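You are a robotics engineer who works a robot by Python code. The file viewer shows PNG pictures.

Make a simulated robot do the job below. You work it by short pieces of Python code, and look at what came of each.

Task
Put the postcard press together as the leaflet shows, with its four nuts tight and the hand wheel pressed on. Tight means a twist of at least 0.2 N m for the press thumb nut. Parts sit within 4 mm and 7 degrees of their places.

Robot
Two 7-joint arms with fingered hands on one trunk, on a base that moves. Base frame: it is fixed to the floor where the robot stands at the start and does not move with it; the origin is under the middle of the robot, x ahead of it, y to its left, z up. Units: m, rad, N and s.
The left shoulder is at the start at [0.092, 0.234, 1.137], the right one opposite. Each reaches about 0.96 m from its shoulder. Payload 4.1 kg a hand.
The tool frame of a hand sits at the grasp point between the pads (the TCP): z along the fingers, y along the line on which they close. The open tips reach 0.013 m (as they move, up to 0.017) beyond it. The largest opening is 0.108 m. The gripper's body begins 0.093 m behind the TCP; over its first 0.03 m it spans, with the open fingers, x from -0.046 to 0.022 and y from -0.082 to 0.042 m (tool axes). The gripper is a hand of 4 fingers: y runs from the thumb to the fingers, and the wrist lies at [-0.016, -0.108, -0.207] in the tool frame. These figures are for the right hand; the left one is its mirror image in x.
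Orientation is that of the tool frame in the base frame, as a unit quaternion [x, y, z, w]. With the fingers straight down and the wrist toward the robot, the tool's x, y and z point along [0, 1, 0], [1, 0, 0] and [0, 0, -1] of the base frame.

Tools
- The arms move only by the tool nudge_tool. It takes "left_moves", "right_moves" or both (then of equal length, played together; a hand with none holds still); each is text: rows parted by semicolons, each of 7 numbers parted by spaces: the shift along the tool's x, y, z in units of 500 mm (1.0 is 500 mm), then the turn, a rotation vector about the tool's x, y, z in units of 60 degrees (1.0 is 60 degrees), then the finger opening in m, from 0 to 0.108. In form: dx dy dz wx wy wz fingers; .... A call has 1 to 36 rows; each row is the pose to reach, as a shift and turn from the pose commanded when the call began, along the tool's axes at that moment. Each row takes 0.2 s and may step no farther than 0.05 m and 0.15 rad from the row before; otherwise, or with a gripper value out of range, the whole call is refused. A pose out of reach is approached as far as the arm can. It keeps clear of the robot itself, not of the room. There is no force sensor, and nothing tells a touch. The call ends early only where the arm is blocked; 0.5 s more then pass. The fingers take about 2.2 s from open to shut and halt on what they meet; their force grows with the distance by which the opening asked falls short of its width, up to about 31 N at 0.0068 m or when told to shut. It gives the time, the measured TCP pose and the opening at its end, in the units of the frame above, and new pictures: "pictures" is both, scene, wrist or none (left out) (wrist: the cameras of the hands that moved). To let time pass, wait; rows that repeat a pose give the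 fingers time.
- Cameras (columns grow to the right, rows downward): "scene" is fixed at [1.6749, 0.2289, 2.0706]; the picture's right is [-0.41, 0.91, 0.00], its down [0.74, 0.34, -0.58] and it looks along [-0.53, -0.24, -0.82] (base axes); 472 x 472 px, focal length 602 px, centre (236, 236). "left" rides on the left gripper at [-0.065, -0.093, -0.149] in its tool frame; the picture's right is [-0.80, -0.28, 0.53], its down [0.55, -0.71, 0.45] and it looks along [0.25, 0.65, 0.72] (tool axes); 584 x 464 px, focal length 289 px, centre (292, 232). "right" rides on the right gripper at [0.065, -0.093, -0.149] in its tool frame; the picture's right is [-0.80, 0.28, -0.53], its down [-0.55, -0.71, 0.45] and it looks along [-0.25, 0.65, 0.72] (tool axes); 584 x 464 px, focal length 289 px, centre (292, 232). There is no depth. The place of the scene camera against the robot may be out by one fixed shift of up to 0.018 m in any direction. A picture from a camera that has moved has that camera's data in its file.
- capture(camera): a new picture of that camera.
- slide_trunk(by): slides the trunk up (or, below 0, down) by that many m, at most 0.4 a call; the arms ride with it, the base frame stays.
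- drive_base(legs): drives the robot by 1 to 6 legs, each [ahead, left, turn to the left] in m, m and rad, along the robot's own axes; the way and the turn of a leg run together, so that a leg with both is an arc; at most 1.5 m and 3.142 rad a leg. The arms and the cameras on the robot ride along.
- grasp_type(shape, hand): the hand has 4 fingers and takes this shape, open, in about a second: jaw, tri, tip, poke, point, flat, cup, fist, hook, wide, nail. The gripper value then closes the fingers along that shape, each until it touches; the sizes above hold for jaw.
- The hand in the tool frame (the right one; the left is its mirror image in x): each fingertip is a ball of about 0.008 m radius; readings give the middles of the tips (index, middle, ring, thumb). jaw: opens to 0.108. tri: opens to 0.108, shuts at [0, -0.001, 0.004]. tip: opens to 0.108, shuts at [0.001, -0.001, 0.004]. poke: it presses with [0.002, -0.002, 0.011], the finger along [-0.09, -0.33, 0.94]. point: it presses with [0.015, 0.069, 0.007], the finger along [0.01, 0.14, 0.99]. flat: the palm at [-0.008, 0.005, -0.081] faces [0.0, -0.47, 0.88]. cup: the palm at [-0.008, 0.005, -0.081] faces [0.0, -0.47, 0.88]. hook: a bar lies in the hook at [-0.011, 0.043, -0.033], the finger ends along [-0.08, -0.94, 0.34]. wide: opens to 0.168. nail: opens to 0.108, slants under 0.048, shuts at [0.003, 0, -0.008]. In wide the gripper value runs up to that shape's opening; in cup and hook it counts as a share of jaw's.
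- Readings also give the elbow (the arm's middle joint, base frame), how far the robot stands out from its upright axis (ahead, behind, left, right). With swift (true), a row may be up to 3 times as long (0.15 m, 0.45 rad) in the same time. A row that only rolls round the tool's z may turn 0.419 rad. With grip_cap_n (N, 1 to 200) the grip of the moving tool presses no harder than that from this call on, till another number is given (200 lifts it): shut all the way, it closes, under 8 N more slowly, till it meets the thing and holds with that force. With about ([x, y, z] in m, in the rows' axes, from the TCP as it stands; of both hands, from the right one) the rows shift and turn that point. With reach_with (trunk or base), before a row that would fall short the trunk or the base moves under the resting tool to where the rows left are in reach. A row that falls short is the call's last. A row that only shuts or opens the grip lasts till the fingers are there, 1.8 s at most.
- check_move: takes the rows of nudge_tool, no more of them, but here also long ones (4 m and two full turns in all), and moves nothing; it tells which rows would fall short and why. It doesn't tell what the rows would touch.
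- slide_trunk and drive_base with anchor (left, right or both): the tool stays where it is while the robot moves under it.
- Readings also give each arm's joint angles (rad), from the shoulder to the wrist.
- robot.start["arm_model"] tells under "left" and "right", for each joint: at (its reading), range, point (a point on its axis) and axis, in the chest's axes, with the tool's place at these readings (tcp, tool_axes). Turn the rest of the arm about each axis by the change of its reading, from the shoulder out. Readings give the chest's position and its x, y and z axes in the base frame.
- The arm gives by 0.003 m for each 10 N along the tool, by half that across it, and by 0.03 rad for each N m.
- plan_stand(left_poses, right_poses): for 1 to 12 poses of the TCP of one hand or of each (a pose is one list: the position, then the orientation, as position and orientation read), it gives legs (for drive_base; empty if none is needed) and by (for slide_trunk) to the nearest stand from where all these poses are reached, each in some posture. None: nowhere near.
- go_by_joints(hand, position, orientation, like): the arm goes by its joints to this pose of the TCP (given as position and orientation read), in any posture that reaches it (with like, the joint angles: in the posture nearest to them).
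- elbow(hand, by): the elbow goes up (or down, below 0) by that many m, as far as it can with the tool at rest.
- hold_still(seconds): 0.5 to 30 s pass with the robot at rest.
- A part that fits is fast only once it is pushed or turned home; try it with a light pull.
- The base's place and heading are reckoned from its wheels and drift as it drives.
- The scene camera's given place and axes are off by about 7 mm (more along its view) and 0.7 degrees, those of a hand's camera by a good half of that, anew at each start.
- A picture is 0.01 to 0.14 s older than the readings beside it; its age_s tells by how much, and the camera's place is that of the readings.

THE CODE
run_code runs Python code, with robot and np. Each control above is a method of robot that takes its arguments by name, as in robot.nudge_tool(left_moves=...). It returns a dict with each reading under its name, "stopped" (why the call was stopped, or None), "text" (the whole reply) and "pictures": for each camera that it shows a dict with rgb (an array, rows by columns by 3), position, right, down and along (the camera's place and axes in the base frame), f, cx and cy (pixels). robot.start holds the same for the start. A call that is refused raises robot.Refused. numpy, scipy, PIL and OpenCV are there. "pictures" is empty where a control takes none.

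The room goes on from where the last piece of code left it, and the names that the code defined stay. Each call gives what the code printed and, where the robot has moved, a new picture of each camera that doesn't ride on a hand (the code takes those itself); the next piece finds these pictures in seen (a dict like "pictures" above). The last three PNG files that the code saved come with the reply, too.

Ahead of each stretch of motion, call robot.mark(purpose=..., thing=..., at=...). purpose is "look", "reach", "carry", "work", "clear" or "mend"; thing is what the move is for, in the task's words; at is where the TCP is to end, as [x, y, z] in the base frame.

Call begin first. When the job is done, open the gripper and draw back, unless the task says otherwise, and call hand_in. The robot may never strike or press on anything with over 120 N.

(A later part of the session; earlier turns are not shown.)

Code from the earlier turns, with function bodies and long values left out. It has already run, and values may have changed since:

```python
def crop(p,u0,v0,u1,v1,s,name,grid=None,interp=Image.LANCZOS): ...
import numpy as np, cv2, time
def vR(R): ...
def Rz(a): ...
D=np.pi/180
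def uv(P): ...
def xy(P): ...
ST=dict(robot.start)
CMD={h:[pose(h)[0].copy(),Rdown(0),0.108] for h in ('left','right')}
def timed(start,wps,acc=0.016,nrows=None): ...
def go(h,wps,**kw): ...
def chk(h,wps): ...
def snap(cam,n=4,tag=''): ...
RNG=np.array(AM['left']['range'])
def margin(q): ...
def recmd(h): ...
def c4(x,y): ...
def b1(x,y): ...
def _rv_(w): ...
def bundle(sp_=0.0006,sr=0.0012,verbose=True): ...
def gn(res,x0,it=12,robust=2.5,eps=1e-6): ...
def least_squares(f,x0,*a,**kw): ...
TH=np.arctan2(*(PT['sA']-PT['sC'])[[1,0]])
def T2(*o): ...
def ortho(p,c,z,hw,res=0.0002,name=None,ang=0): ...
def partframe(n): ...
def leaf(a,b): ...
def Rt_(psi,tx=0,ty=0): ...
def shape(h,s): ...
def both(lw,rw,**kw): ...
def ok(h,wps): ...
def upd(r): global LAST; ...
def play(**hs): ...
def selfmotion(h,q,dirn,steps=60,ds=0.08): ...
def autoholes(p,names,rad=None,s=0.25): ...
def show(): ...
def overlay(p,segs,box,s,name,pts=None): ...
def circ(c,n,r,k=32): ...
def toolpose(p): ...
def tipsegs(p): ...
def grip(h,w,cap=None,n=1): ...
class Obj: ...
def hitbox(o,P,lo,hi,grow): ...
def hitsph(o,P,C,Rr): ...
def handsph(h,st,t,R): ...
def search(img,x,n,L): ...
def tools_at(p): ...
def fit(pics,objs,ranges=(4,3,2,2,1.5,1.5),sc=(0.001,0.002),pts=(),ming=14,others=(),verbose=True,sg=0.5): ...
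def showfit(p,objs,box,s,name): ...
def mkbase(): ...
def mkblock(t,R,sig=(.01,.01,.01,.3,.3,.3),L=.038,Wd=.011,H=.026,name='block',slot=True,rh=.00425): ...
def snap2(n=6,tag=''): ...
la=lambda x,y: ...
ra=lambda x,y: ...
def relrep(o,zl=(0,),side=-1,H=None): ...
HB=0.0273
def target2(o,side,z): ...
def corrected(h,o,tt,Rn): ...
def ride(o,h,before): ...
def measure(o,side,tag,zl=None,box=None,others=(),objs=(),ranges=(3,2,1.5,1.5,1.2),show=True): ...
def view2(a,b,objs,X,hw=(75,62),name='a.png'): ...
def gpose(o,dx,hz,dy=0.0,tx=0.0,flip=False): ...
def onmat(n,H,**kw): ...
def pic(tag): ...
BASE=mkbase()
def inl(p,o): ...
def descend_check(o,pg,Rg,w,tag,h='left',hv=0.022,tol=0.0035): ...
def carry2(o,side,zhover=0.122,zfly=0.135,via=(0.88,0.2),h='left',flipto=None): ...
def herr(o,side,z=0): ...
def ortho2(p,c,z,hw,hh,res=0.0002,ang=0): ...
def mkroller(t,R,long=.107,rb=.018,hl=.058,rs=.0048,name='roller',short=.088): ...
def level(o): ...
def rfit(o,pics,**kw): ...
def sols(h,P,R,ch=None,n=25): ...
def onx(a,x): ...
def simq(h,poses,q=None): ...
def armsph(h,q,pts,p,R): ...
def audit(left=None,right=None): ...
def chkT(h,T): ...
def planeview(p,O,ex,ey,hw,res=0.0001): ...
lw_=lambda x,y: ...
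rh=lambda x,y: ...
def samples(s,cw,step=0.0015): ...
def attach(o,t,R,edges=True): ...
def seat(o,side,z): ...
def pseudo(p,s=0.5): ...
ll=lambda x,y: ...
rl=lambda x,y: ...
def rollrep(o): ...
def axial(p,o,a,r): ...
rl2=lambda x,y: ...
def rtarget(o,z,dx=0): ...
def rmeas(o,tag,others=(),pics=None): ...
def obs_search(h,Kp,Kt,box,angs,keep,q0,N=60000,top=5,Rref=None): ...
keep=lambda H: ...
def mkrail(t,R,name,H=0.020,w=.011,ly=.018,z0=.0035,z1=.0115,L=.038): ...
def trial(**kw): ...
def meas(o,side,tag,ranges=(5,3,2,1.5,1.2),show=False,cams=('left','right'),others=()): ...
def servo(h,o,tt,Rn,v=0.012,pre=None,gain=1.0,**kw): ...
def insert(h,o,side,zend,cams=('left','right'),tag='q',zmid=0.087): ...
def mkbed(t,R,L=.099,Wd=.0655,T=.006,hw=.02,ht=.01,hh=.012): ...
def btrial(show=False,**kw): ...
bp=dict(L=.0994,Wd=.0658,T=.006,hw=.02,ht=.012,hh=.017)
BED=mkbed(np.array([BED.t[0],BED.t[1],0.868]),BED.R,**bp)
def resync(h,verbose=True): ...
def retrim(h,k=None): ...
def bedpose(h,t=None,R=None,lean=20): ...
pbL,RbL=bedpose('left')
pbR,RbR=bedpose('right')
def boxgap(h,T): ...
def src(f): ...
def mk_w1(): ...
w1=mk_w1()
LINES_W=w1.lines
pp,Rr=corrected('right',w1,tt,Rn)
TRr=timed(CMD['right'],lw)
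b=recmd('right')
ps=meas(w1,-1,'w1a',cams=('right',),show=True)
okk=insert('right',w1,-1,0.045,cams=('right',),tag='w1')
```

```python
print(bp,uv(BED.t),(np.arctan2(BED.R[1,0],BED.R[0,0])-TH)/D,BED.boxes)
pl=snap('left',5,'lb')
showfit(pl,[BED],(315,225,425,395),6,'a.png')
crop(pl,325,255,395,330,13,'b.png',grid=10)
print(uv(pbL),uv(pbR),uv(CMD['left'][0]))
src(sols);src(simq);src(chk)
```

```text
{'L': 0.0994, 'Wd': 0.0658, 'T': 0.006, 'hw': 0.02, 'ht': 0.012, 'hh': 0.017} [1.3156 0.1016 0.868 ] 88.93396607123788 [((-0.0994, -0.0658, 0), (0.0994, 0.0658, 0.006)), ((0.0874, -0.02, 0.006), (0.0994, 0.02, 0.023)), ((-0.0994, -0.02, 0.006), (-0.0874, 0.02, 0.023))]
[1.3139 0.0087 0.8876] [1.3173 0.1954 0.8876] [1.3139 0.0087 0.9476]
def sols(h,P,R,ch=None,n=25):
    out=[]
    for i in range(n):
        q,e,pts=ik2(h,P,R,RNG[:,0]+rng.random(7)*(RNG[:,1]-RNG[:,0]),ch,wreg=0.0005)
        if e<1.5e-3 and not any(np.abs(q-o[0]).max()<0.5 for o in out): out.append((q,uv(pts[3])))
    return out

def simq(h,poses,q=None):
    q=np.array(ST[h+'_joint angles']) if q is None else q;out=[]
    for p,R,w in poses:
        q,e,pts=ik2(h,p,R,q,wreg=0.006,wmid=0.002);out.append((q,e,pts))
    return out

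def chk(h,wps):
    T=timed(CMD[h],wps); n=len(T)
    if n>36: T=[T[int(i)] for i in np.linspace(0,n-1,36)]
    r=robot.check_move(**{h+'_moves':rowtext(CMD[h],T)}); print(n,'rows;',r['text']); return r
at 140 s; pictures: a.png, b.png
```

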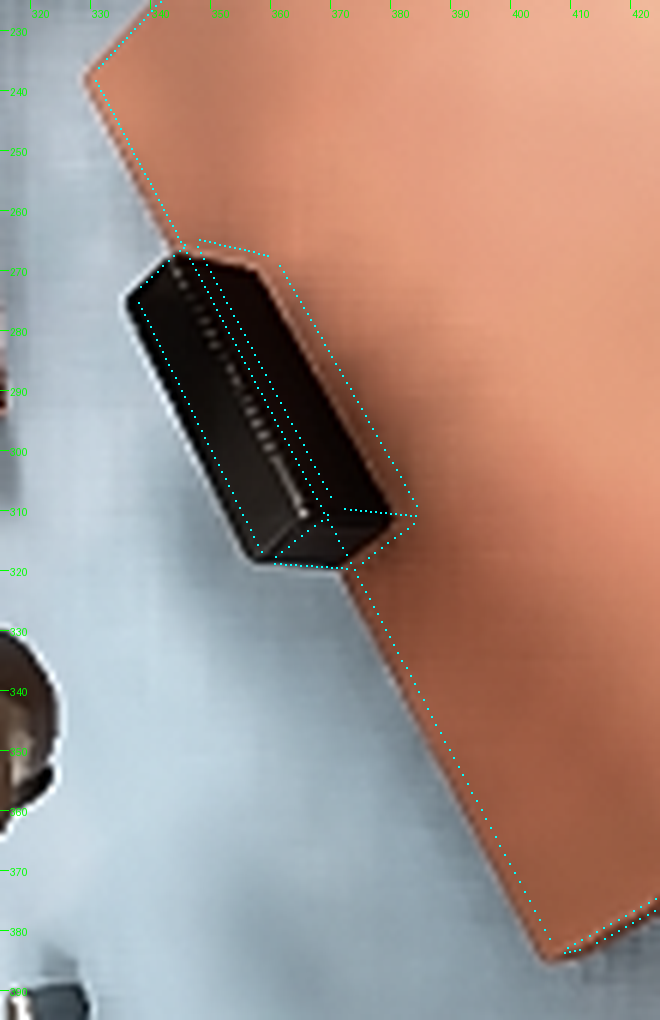

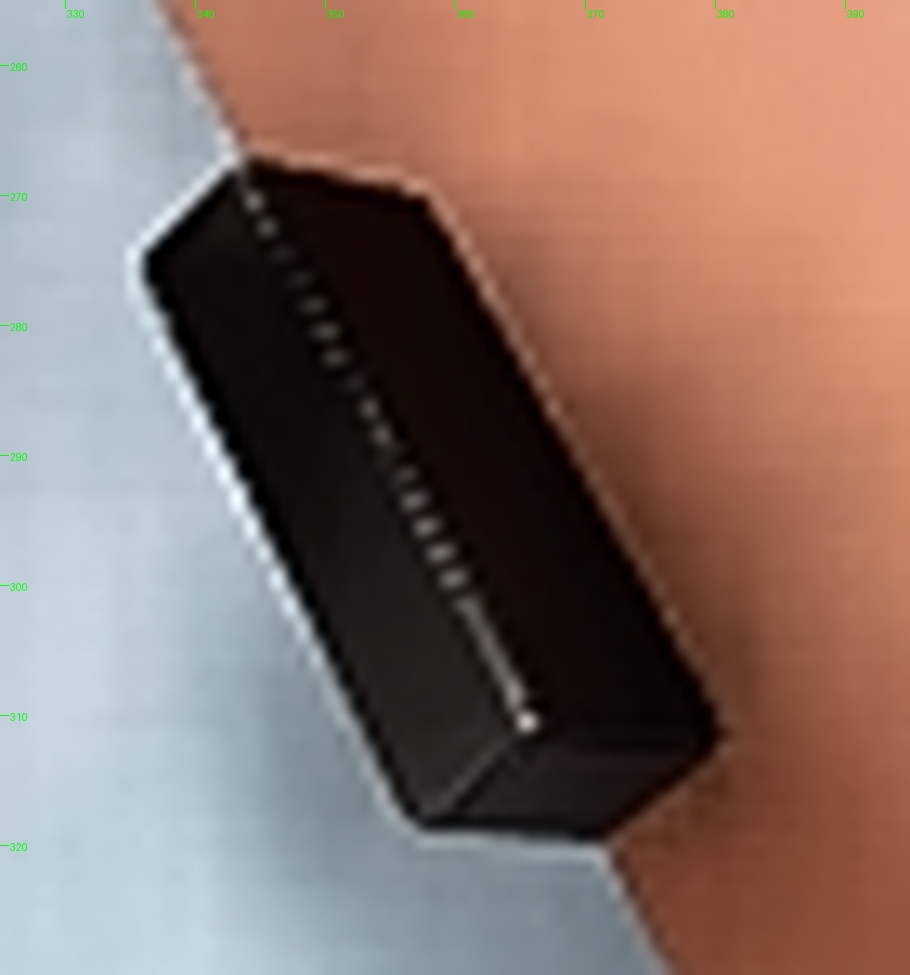

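```python
best=[]
for ht in(.009,.010,.011):
  for hh in(.016,.017,.018):
    for Wd in(.0655,.066):
        B=mkbed(BED.t-BED.R[:,0]*0.001,BED.R,L=.1,Wd=Wd,T=.006,hw=.02,ht=ht,hh=hh);B.sig=np.array([.002,.002,.001,.003,.003,.01])
        fit([pl],[B],ranges=(3,2,1.5,1.2),sc=(1e-5,1e-5),verbose=False);r=np.concatenate([m[3] for m in pl['M']])
        best.append((round(float(np.mean(np.minimum(r**2,.5))),4),ht,hh,Wd,uv(B.t).tolist(),B))
best.sort(key=lambda x:x[0])
for b_ in best[:6]: print(b_[:5])
BED=best[0][5];bp.update(L=.1,ht=best[0][1],hh=best[0][2],Wd=best[0][3])
fit([pl],[BED],ranges=(2,1.5,1.2),sc=(1e-5,1e-5))
showfit(pl,[BED],(315,0,584,395),2.6,'a.png')
```

```text
(0.0941, 0.009, 0.017, 0.0655, [1.315353643030991, 0.10088588235131468, 0.8690396574406392])
(0.0956, 0.011, 0.017, 0.0655, [1.315421702185391, 0.10048995842166435, 0.869040616118898])
(0.1041, 0.009, 0.016, 0.0655, [1.3154132060945096, 0.10071413929683662, 0.8692049678858892])
(0.1147, 0.01, 0.016, 0.0655, [1.3153836648064967, 0.10080338040027395, 0.8691247978338926])
(0.1166, 0.01, 0.017, 0.0655, [1.3153287815070176, 0.10091278770956304, 0.8689480854641655])
(0.1205, 0.011, 0.017, 0.066, [1.3158523710055416, 0.10046567080434869, 0.8690281699487671])
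   lb bed 427 med|r| 0.14 in 0.89;
   bed t [1.3153 0.1009 0.869 ] moved [-0.   0.   0.  -0.9 -0.1  0.3] sd [0.  0.1 0.1 1.3 1.4 0.8]
   own lb [-0. -0. -0.  0. -0. -0.]
at 140 s; pictures: a.png
```

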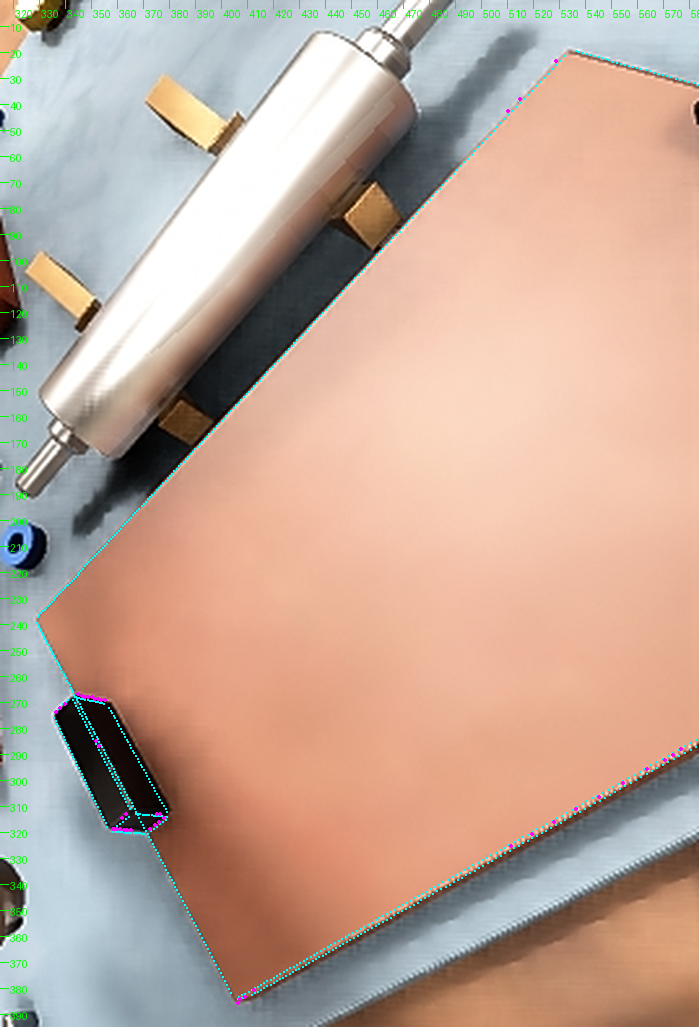

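```python
bp.update(ht=.010,hw=.0197);BED=mkbed(BED.t,BED.R,**bp)
def bedpose(h,t=None,R=None,lean=20):
    t=BED.t if t is None else t;R=BED.R if R is None else R
    s=1 if h=='right' else -1;psi=(np.arctan2(R[1,0],R[0,0])-TH)/D-90*s
    Rg=Rt_(psi,0,-s*lean);g=t+R@[s*(bp['L']-0.005),0,0.006+0.0105]
    return g-Rg@[0.003*s,0,0.004],Rg
pbL,RbL=bedpose('left');pbR,RbR=bedpose('right');print(uv(pbL),uv(pbR),uv(RbL[:,2]),uv(RbR[:,2]))
p0=CMD['right'][0]
rw=[dict(p=p0+[0,0,0.085],w=0.05,v=0.025,r=0.02),dict(p=xy([0.80,0.22,1.035]),w=0.06,r=0.05),dict(p=xy([1.2,0.22,1.0]),R=RbR,r=0.06),dict(p=pbR+[0,0,0.05],R=RbR)]
print(ok('right',rw));T1=timed(CMD['right'],rw);audit(None,T1)
qR=simq('right',T1)[-1][0]
# carry
Rf=BASE.R@Rz(np.pi/2);tf=BASE.W([0,0,0.040])
bw=[dict(p=BED.t+[0,0,0.07],r=0.03,v=0.02),dict(p=xy([1.15,0.19,1.0]),r=0.06),dict(p=xy([0.9,0.2,1.005]),R=Rf,r=0.05),dict(p=tf+[0,0,0.09],r=0.012),dict(p=tf)]
TB=timed([BED.t,BED.R,0],bw);print(len(TB))
def rigid(TB,t0,R0,C): return [(R@R0.T@(C[0]-t0)+t,R@R0.T@C[1],C[2]) for t,R,w in TB]
TL=rigid(TB,BED.t,BED.R,[pbL,RbL,0]);TRr=rigid(TB,BED.t,BED.R,[pbR,RbR,0])
for h,T,q in(('left',TL,None),('right',TRr,qR)):
    Q=simq(h,T,q);print(h,max(x[1] for x in Q),min(margin(x[0]) for x in Q),Q[0][0].round(2),Q[-1][0].round(2),boxgap(h,T))
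audit([tuple(CMD['left'])]*len(T1)+TL,T1+TRr)
```

```text
[1.3138 0.0046 0.8908] [1.3169 0.1945 0.8899] [-0.0056 -0.342  -0.9397] [-0.0056 -0.342  -0.9397]
23 rows; every row is in reach
right fingertips at the last pose, as now bent (base frame): [[1.344, -0.13, 0.935], [1.34, -0.148, 0.942], [1.32, -0.133, 1.019], [1.302, -0.129, 0.94]]
True
left ik err 0.0000 margin 0.74 end q [ 0.95  0.93 -0.81  1.21  1.82 -1.12 -1.47] leaflet gap 0.302
right ik err 0.0001 margin 0.33 end q [ 1.31 -0.07 -1.39  1.27  0.85 -0.83  0.1 ] leaflet gap 0.075
arm gap 0.063
23
left 8.734093051651088e-05 0.4337376962430688 [ 1.08  0.93 -1.18  1.08  2.11 -0.94 -1.64] [ 1.36  0.03 -1.4   1.14  1.15 -0.7  -0.22] 0.039016650663484316
right 0.0010095551828740248 0.020000000000000462 [ 1.28 -0.1  -1.46  1.2   0.83 -0.75  0.11] [ 1.23  1.55 -1.91  2.37  1.03 -0.21 -0.41] 0.18804153265456
left ik err 0.0001 margin 0.41 end q [ 1.28  0.01 -1.28  1.13  1.07 -0.79 -0.28] leaflet gap 0.048
right ik err 0.0010 margin 0.02 end q [ 1.23  1.55 -1.91  2.37  1.03 -0.21 -0.41] leaflet gap 0.075
arm gap 0.062
at 140 s; pictures: scene
```

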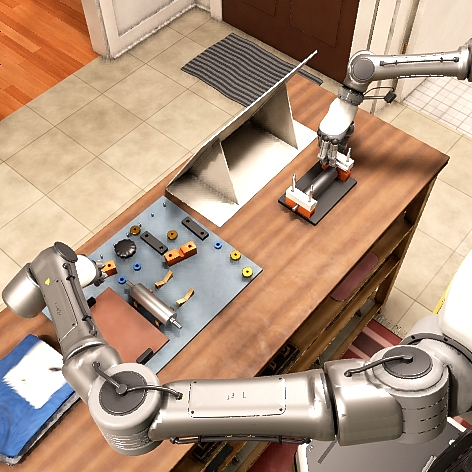

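```python
print(RNG)
for leanR in(-5,0,6,12):
    pbR,RbR=bedpose('right',lean=leanR)
    rw=[dict(p=p0+[0,0,0.085],w=0.05,v=0.025,r=0.02),dict(p=xy([0.80,0.22,1.035]),w=0.06,r=0.05),dict(p=xy([1.2,0.22,1.0]),R=RbR,r=0.06),dict(p=pbR+[0,0,0.05],R=RbR)]
    T1=timed(CMD['right'],rw);TRr=rigid(TB,BED.t,BED.R,[pbR,RbR,0]);print('lean',leanR)
    audit([tuple(CMD['left'])]*len(T1)+TL,T1+TRr)
```

```text
[[-1.1519  2.9671]
 [-0.4014  2.5656]
 [-2.5656  2.5656]
 [ 0.0349  2.5133]
 [-2.8623  2.8623]
 [-2.0071  2.0071]
 [-3.002   3.002 ]]
lean -5
left ik err 0.0001 margin 0.41 end q [ 1.28  0.01 -1.28  1.13  1.07 -0.79 -0.28] leaflet gap 0.048
right ik err 0.0005 margin 0.17 end q [ 0.91  1.39 -1.2   2.11  1.97 -0.86 -0.88] leaflet gap 0.075
arm gap 0.035
lean 0
left ik err 0.0001 margin 0.41 end q [ 1.28  0.01 -1.28  1.13  1.07 -0.79 -0.28] leaflet gap 0.048
right ik err 0.0002 margin 0.16 end q [ 0.91  1.43 -1.23  2.18  1.89 -0.77 -0.86] leaflet gap 0.075
arm gap 0.039
lean 6
left ik err 0.0001 margin 0.41 end q [ 1.28  0.01 -1.28  1.13  1.07 -0.79 -0.28] leaflet gap 0.048
right ik err 0.0002 margin 0.09 end q [ 0.88  1.47 -1.25  2.25  1.75 -0.66 -0.83] leaflet gap 0.075
arm gap 0.046
lean 12
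left ik err 0.0001 margin 0.41 end q [ 1.28  0.01 -1.28  1.13  1.07 -0.79 -0.28] leaflet gap 0.048
right ik err 0.0004 margin 0.03 end q [ 0.91  1.52 -1.36  2.32  1.58 -0.52 -0.77] leaflet gap 0.075
arm gap 0.054
at 140 s; pictures: none, as the robot has not moved
```

```python
pbR,RbR=bedpose('right',lean=0)
robot.mark(purpose='clear',thing='second white rail',at=(p0+[0,0,0.085]).tolist())
grip('right',0.044)
p=snap('right',4,'w1rel');w1.t=target2(w1,-1,HB)[0];w1.sig=np.array([.002,.002,.004,.02,.02,.02]);fit([p],[BASE,w1],ranges=(6,3,2,1.5,1.2),verbose=False,sc=(.0012,.002))
print('rail',((w1.t-BASE.t)@BASE.R*1000).round(1),inl(p,w1));showfit(p,[BASE,w1],(170,200,330,360),6,'a.png')
rw=[dict(p=p0+[0,0,0.088],w=0.05,v=0.025,r=0.015),dict(p=xy([0.80,0.2,1.03]),w=0.06,r=0.05),dict(p=xy([1.2,0.21,0.99]),R=RbR,r=0.06),dict(p=pbR+[0,0,0.05],R=RbR)]
z=((w1.t-BASE.t)@BASE.R)[2]
if abs(z-HB)<0.003 and ok('right',rw):
    robot.mark(purpose='reach',thing='bed',at=pbR.tolist())
    go('right',rw);resync('right')
    shape('left','tip');shape('right','tip')
    w1.lines=LINES_W;seat(w1,-1,HB)
```

```text
right t=141.8 p [0.6553 0.0313 0.9317] uv [0.6276 0.1909 0.9317] err mm [-0.2  0.5  2.9] rot mrad [ 1.9 -0.3  4.2] w 0.0431 q [0.853, 1.265, -0.997, 1.681, 2.079, -1.131, -1.169]
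tips [[0.0101, 0.029, 0.0047], [-0.0102, 0.0305, 0.0035], [-0.0269, -0.0074, -0.06], [-0.0028, -0.0317, 0.0027]]
rail [-74.2   0.2  26.6] (133, np.float64(0.7819548872180451))
22 rows; every row is in reach
right fingertips at the last pose, as now bent (base frame): [[1.354, -0.132, 0.937], [1.35, -0.152, 0.938], [1.31, -0.159, 1.002], [1.293, -0.129, 0.939]]
right t=147.4 p [ 1.3258 -0.1351  0.9424] uv [1.3185 0.1939 0.9424] err mm [1.8 0.5 3.3] rot mrad [ 1.2 -1.6 -2.6] w 0.0595 q [1.452, -0.098, -1.363, 1.033, 1.531, -0.794, -0.204]
right cam-derived minus cmd mm [2.1 0.4 4. ] mrad [ 1.7 -2.1 -2.8]
left tip 0.1004 [[0.0002, 0.0606, 0.0032], [0.01, -0.0046, -0.0467], [0.0269, -0.0079, -0.0597], [0.0067, -0.0612, 0.0017]]
right tip 0.1005 [[0.0011, 0.0608, 0.0033], [-0.0094, -0.0043, -0.0484], [-0.0267, -0.0087, -0.0591], [-0.0066, -0.0607, 0.0017]]
at 149 s; pictures: scene, a.png
```

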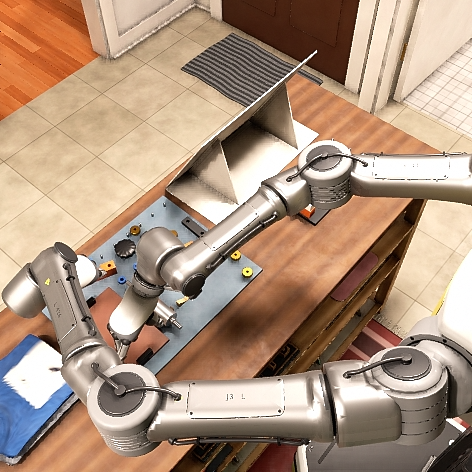

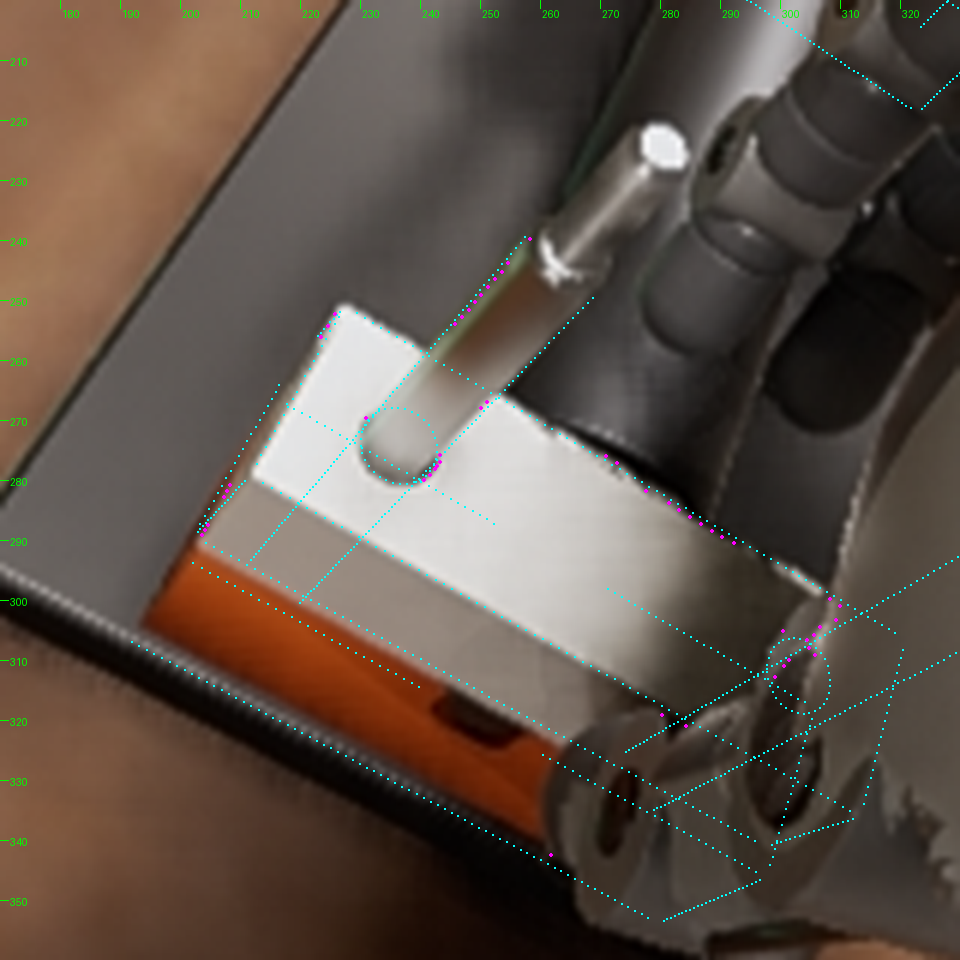

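```python
print(uv(BASE.t),(vR(Rz(-TH)@BASE.R)/D).round(2))
import copy
pl=snap('left',4,'lb2');pr=snap('right',4,'rb2')
Bs={}
for h,p in(('left',pl),('right',pr)):
    B=mkbed(BED.t,BED.R,**bp);B.sig=np.array([.003,.003,.002,.003,.003,.01]);fit([p],[B],sc=(1e-5,1e-5));Bs[h]=B
    print(uv(toolpose(p)[0]))
showfit(pr,[Bs['right']],(150,60,584,464),2.4,'a.png')
showfit(pl,[Bs['left']],(150,0,584,404),2.4,'b.png')
```

```text
[0.6963 0.2004 0.8737] [ 0.   0.  -0.4]
   lb2 bed 447 med|r| 0.23 in 0.81;
   bed t [1.3155 0.1012 0.8693] moved [ 0.2  0.3  0.3 -1.1 -1.9 -0.1] sd [0.  0.1 0.1 1.3 1.5 0.9]
   own lb2 [-0. -0. -0.  0.  0.  0.]
[1.3143 0.0073 0.9489]
   rb2 bed 423 med|r| 0.34 in 0.69;
   bed t [1.3159 0.101  0.8691] moved [ 0.6  0.   0.1  5.1 -4.3 -3.6] sd [0.1 0.1 0.3 1.9 2.1 0.8]
   own rb2 [-0.  0. -0. -0.  0.  0.]
[1.3189 0.1931 0.9432]
at 152 s; pictures: a.png, b.png
```

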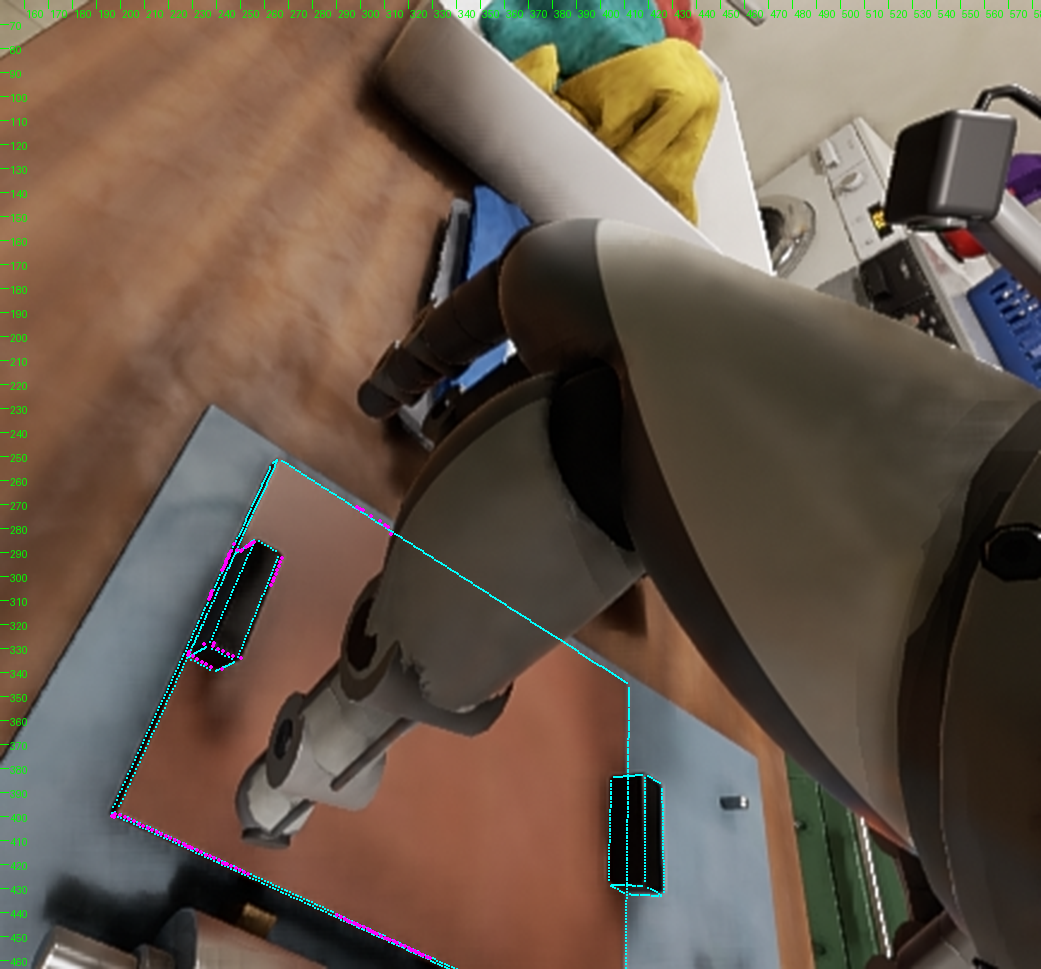

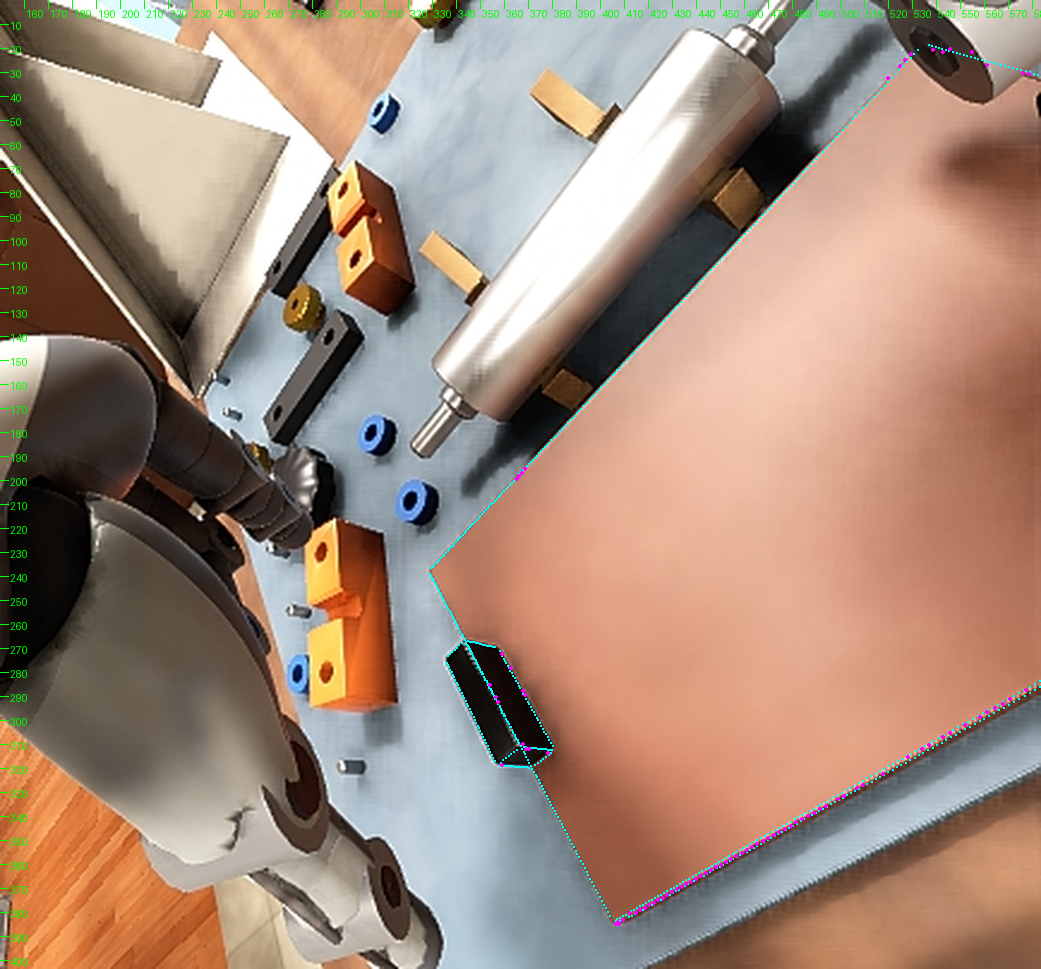

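```python
def bedpose(h,B,lean):
    t,R=B.t,B.R
    s=1 if h=='right' else -1;psi=(np.arctan2(R[1,0],R[0,0])-TH)/D-90*s
    Rg=Rt_(psi,0,-s*lean)@Rz(s*3*D);g=t+R@[s*(bp['L']-0.005),0,0.006+0.0105]
    return g-Rg@[-0.0006*s,0,0.0038],Rg
G={'left':bedpose('left',Bs['left'],20),'right':bedpose('right',Bs['right'],0)}
wp={}
for h in G:
    retrim(h);t,R=recmd(h);off=(CMD[h][0]-t)*0.6;print(h,uv(off)*1000)
    wp[h]=[dict(p=G[h][0]+off+[0,0,0.024],R=G[h][1],w=0.056,v=0.018,r=0.01),dict(p=G[h][0]+off,w=0.054,v=0.012)]
robot.mark(purpose='reach',thing='bed',at=G['right'][0].tolist())
both(wp['left'],wp['right'])
def bedcheck(tag):
    out={}
    for h in G:
        resync(h);p=snap(h,4,h[0]+tag);B=Bs[h];t0=B.t.copy();fit([p],[B],sc=(1e-5,1e-5),verbose=False)
        t,R=toolpose(p);T=np.array(ST[h+'_fingertips'])[[0,3]]@R.T+t;q=(T-B.t)@B.R
        print(h,inl(p,B),'moved',(uv(B.t-t0)*1000).round(1),'tips in bed',(q*1000).round(1).tolist());out[h]=p
    return out
o_=bedcheck('b3')
showfit(o_['right'],[Bs['right']],(200,190,380,390),5,'a.png');showfit(o_['left'],[Bs['left']],(220,190,400,390),5,'b.png')
```

```text
left [-0.1389  0.1448 -0.0921]
right [-0.96   -0.0461 -1.3345]
left t=156.8 p [ 1.2736 -0.3151  0.8908] uv [1.312  0.0066 0.8908] err mm [-2.2 -1.2  1.2] rot mrad [-1.3 -2.9 -3.6] w 0.0529 q [1.086, 0.956, -1.232, 1.131, 2.147, -0.859, -1.6]
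right t=156.8 p [ 1.3236 -0.1313  0.889 ] uv [1.3154 0.1971 0.889 ] err mm [-1.3  0.9  0.9] rot mrad [-2.8  0.5 -1. ] w 0.0569 q [1.429, -0.122, -1.511, 1.0, 1.539, -0.658, -0.131]
left cam-derived minus cmd mm [-1.9 -1.   0.2] mrad [ 1.3 -0.6 -3.7]
left (369, np.float64(0.8861788617886179)) moved [-0.2  2.3  0.9] tips in bed [[-99.0, 34.0, 16.6], [-98.4, -33.9, 16.7]]
right cam-derived minus cmd mm [-1.6 -1.  -0.3] mrad [-4.  -2.1 -1.7]
right (320, np.float64(0.675)) moved [-1.1  1.1  1.4] tips in bed [[91.3, -32.9, 12.7], [92.7, 37.0, 14.6]]
at 157 s; pictures: scene, a.png, b.png
```

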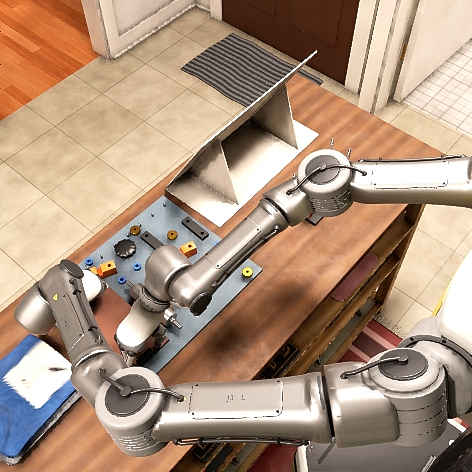

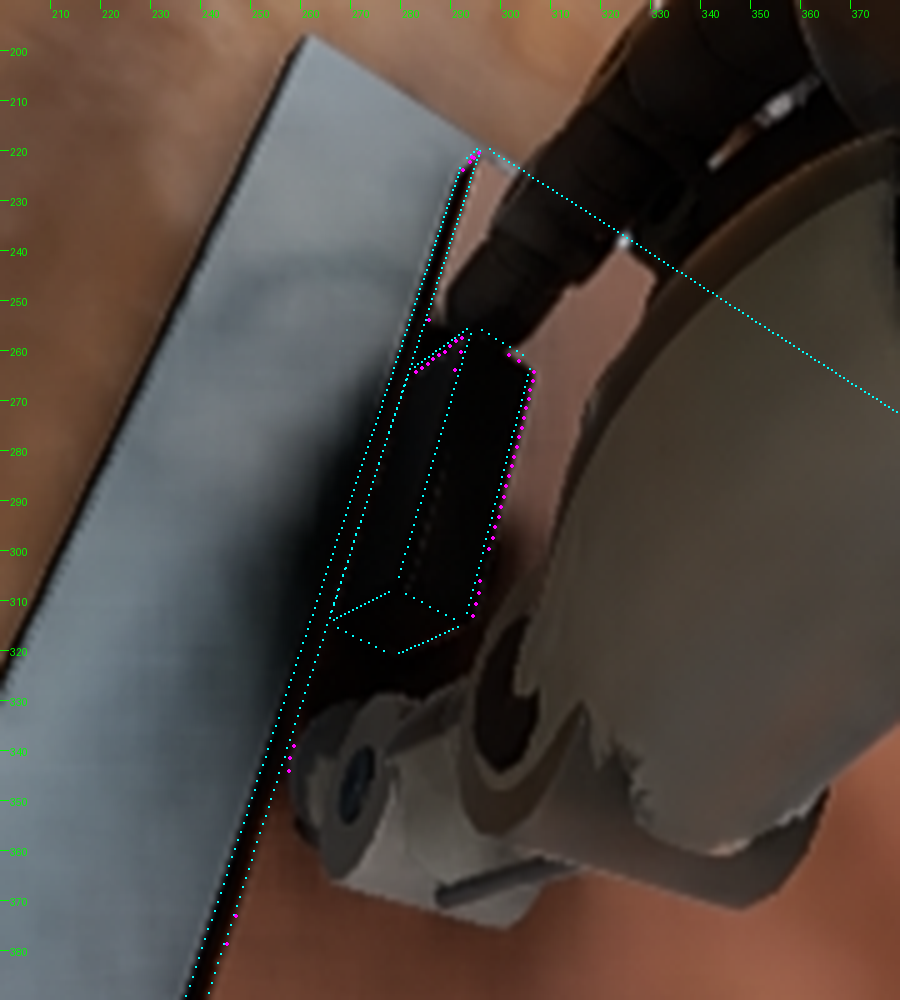

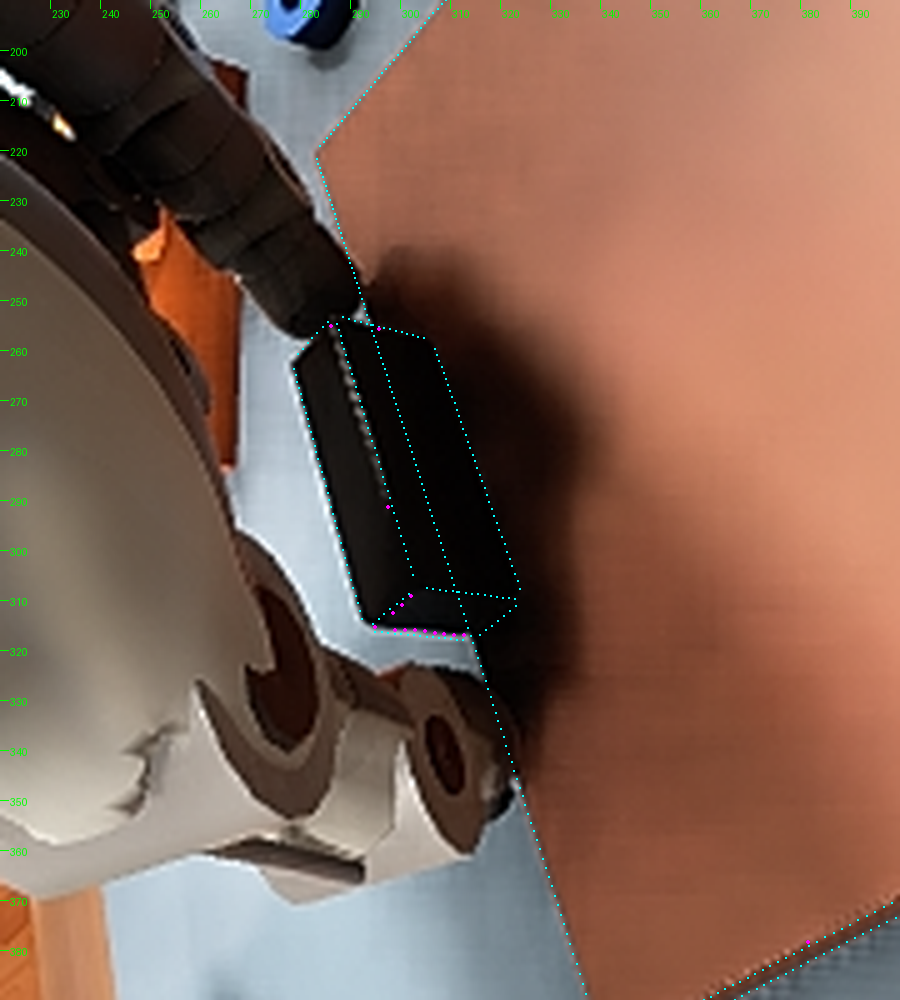

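```python
lw=[dict(p=CMD['left'][0]+xy([0,0.0032,0]),w=0.047,v=0.004)]
rw=[dict(p=CMD['right'][0]+xy([0.0008,0.0022,0.0028]),w=0.047,v=0.004)]
both(lw,rw);o_=bedcheck('b4')
showfit(o_['right'],[Bs['right']],(200,190,380,390),5,'a.png');showfit(o_['left'],[Bs['left']],(220,190,400,390),5,'b.png')
```

```text
left t=157.5 p [ 1.2747 -0.3126  0.8901] uv [1.3124 0.0093 0.8901] err mm [-1.9 -1.8  0.5] rot mrad [-1.3 -2.9 -3.6] w 0.047 q [1.082, 0.967, -1.236, 1.148, 2.143, -0.852, -1.593]
right t=157.5 p [ 1.3241 -0.1297  0.8914] uv [1.3155 0.1988 0.8914] err mm [-2.1  0.6  0.5] rot mrad [-4.4 -0.7 -1. ] w 0.0468 q [1.435, -0.115, -1.515, 1.018, 1.529, -0.656, -0.11]
left cam-derived minus cmd mm [-0.1 -0.9  1. ] mrad [ 1.8 -3.6 -2.6]
left (359, np.float64(0.9192200557103064)) moved [0.1 0.8 1. ] tips in bed [[-95.7, 31.1, 16.5], [-95.4, -31.1, 15.9]]
right cam-derived minus cmd mm [-2.4 -0.9  0. ] mrad [-3.3 -2.4 -1.5]
right (313, np.float64(0.6677316293929713)) moved [-1.8  1.2  2.6] tips in bed [[92.3, -33.2, 12.9], [94.2, 30.5, 14.1]]
at 157 s; pictures: scene, a.png, b.png
```

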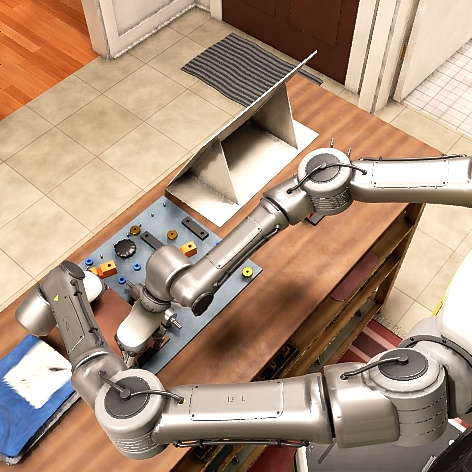

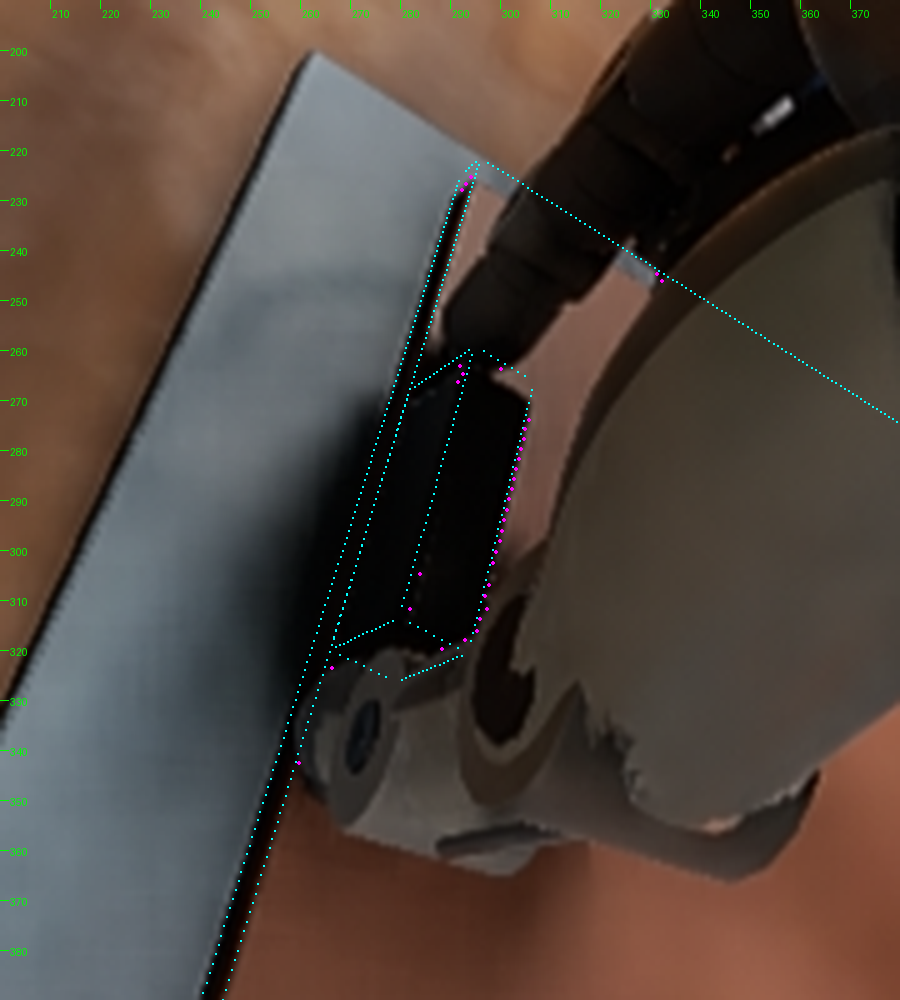

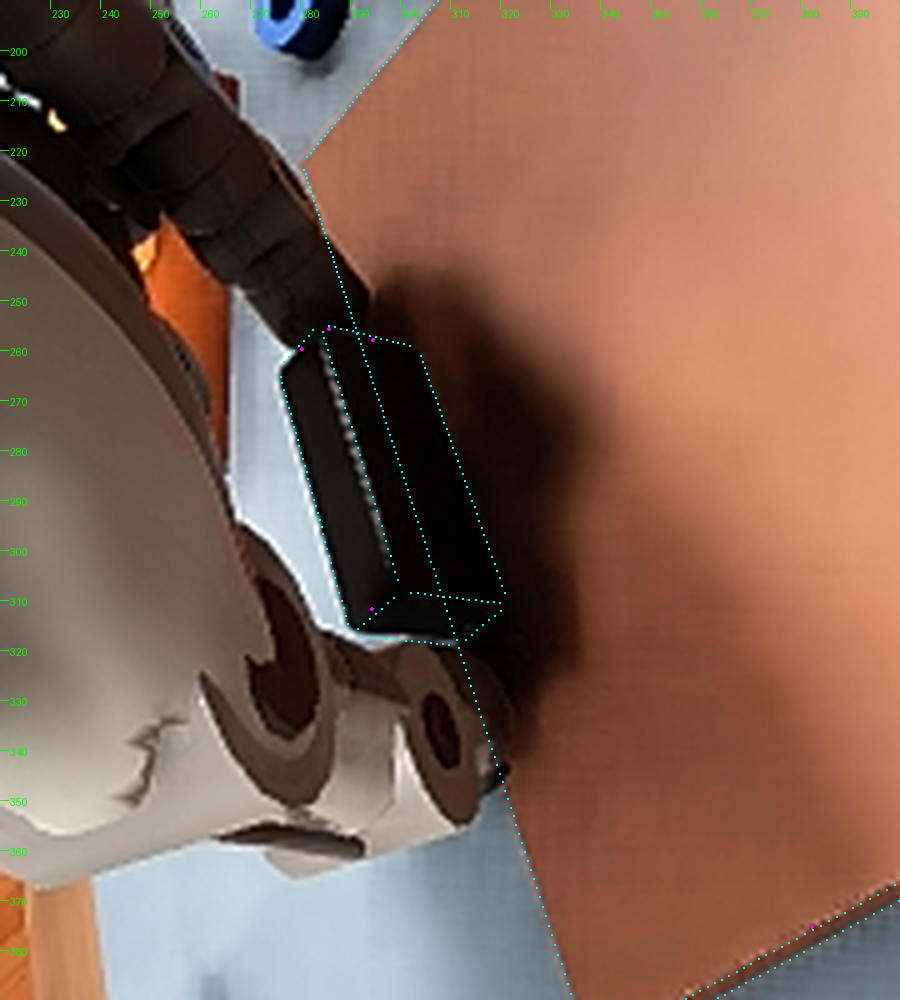

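```python
def gam(p,g=0.55):
    q=dict(p);q['rgb']=(255*(p['rgb']/255.)**g).astype(np.uint8);return q
pr=gam(snap('right',8,'rb5'))
B=mkbed(xy([1.3148,0.1012,0.8692]),Bs['left'].R,**bp);B.sig=np.array([.003,.003,.0007,.002,.002,.006])
fit([pr],[B],sc=(1e-5,1e-5));Bs['right']=B
t,R=toolpose(pr);T=np.array(ST['right_fingertips'])[[0,3]]@R.T+t;print(((T-B.t)@B.R*1000).round(1))
showfit(pr,[B],(230,200,350,350),7,'a.png');showfit(pr,[B],(150,150,584,464),2.5,'b.png')
```

```text
rb5 bed 380 med|r| 0.24 in 0.73;
   bed t [1.3136 0.101  0.8688] moved [-1.2 -0.2 -0.4  0.  -1.1 -1.3] sd [0.1 0.1 0.3 1.7 1.6 0.7]
   own rb5 [ 0. -0.  0. -0.  0.  0.]
[[ 94.4 -32.5  18.6]
 [ 96.2  31.2  19.7]]
at 157 s; pictures: a.png, b.png
```

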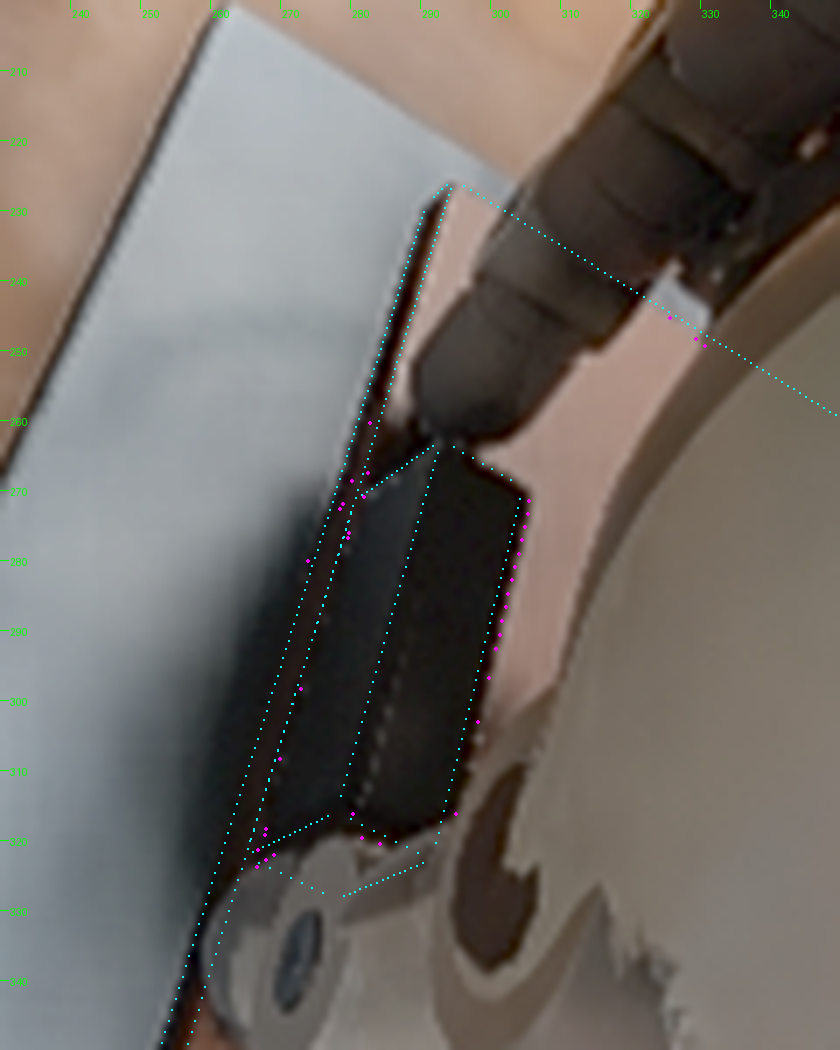

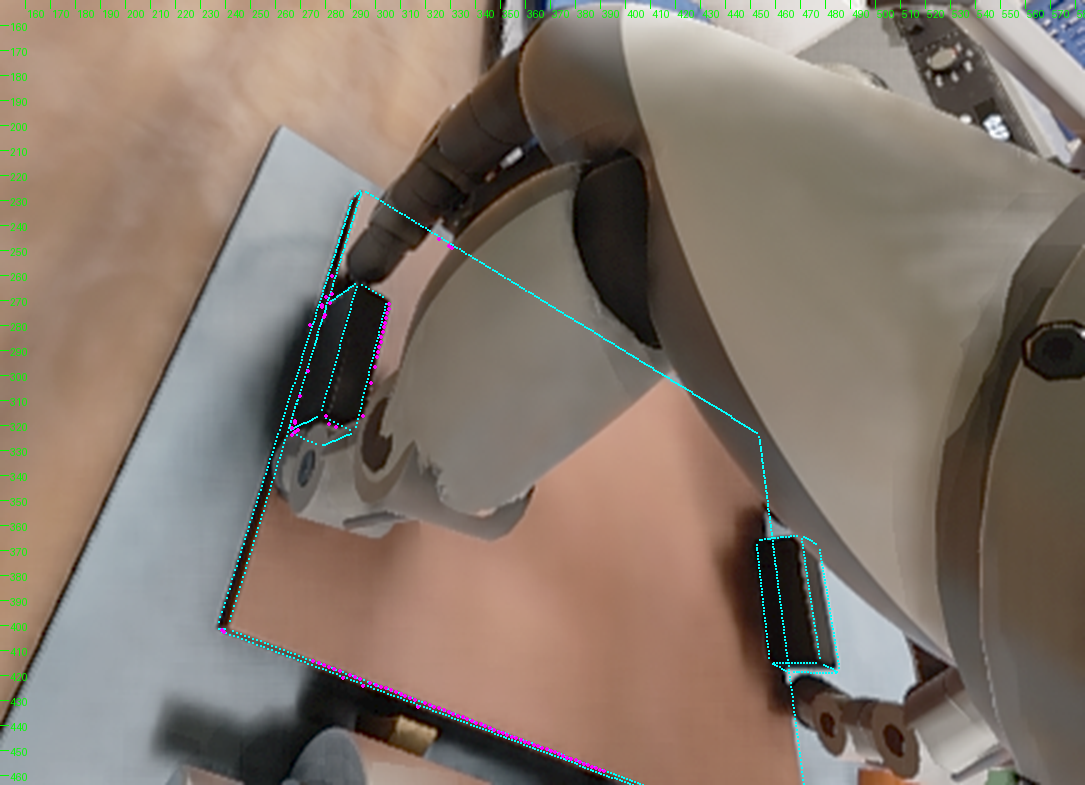

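```python
pR=CMD['right'][0]+xy([-0.0004,-0.0006,-0.0028])
play(left=[(CMD['left'][0],CMD['left'][1],0.047)]*2+[(CMD['left'][0],CMD['left'][1],0.0)],right=[(pR,CMD['right'][1],0.047)]*2+[(pR,CMD['right'][1],0.0)],grip_cap_n=18)
Bs['left'].sig=Bs['right'].sig=np.array([.002,.002,.0007,.002,.002,.006])
def bedcheck(tag):
    out={}
    for h in G:
        resync(h,False);p=gam(snap(h,6,h[0]+tag));B=Bs[h];t0=B.t.copy();fit([p],[B],ranges=(3,2,1.5,1.2),sc=(1e-5,1e-5),verbose=False)
        t,R=toolpose(p);T=np.array(ST[h+'_fingertips'])[[0,3]]@R.T+t;q=(T-B.t)@B.R
        print(h,inl(p,B),'moved',(uv(B.t-t0)*1000).round(1),'tips in bed',(q*1000).round(1).tolist(),ST[h+'_width']);out[h]=p
    return out
o_=bedcheck('b6')
showfit(o_['right'],[Bs['right']],(230,200,350,350),6,'a.png');showfit(o_['left'],[Bs['left']],(230,200,350,350),6,'b.png')
```

```text
left t=160.2 p [ 1.2747 -0.3126  0.8898] uv [1.3124 0.0093 0.8898] err mm [-1.9 -1.8  0.2] rot mrad [-0.  -7.  -1.4] w 0.034 q [1.082, 0.967, -1.236, 1.15, 2.143, -0.852, -1.593]
right t=160.2 p [ 1.3257 -0.1298  0.8878] uv [1.3171 0.1991 0.8878] err mm [ 0.   1.  -0.3] rot mrad [-2.8  0.5 -1. ] w 0.0361 q [1.431, -0.117, -1.517, 1.018, 1.525, -0.654, -0.11]
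left (370, np.float64(0.918918918918919)) moved [ 0.5  0.4 -0.1] tips in bed [[-96.3, 25.7, 15.5], [-96.8, -24.1, 16.3]] 0.034
right (303, np.float64(0.5511551155115512)) moved [2.  1.2 1. ] tips in bed [[95.1, -26.1, 15.2], [97.3, 24.3, 15.6]] 0.0361
at 160 s; pictures: scene, a.png, b.png
```

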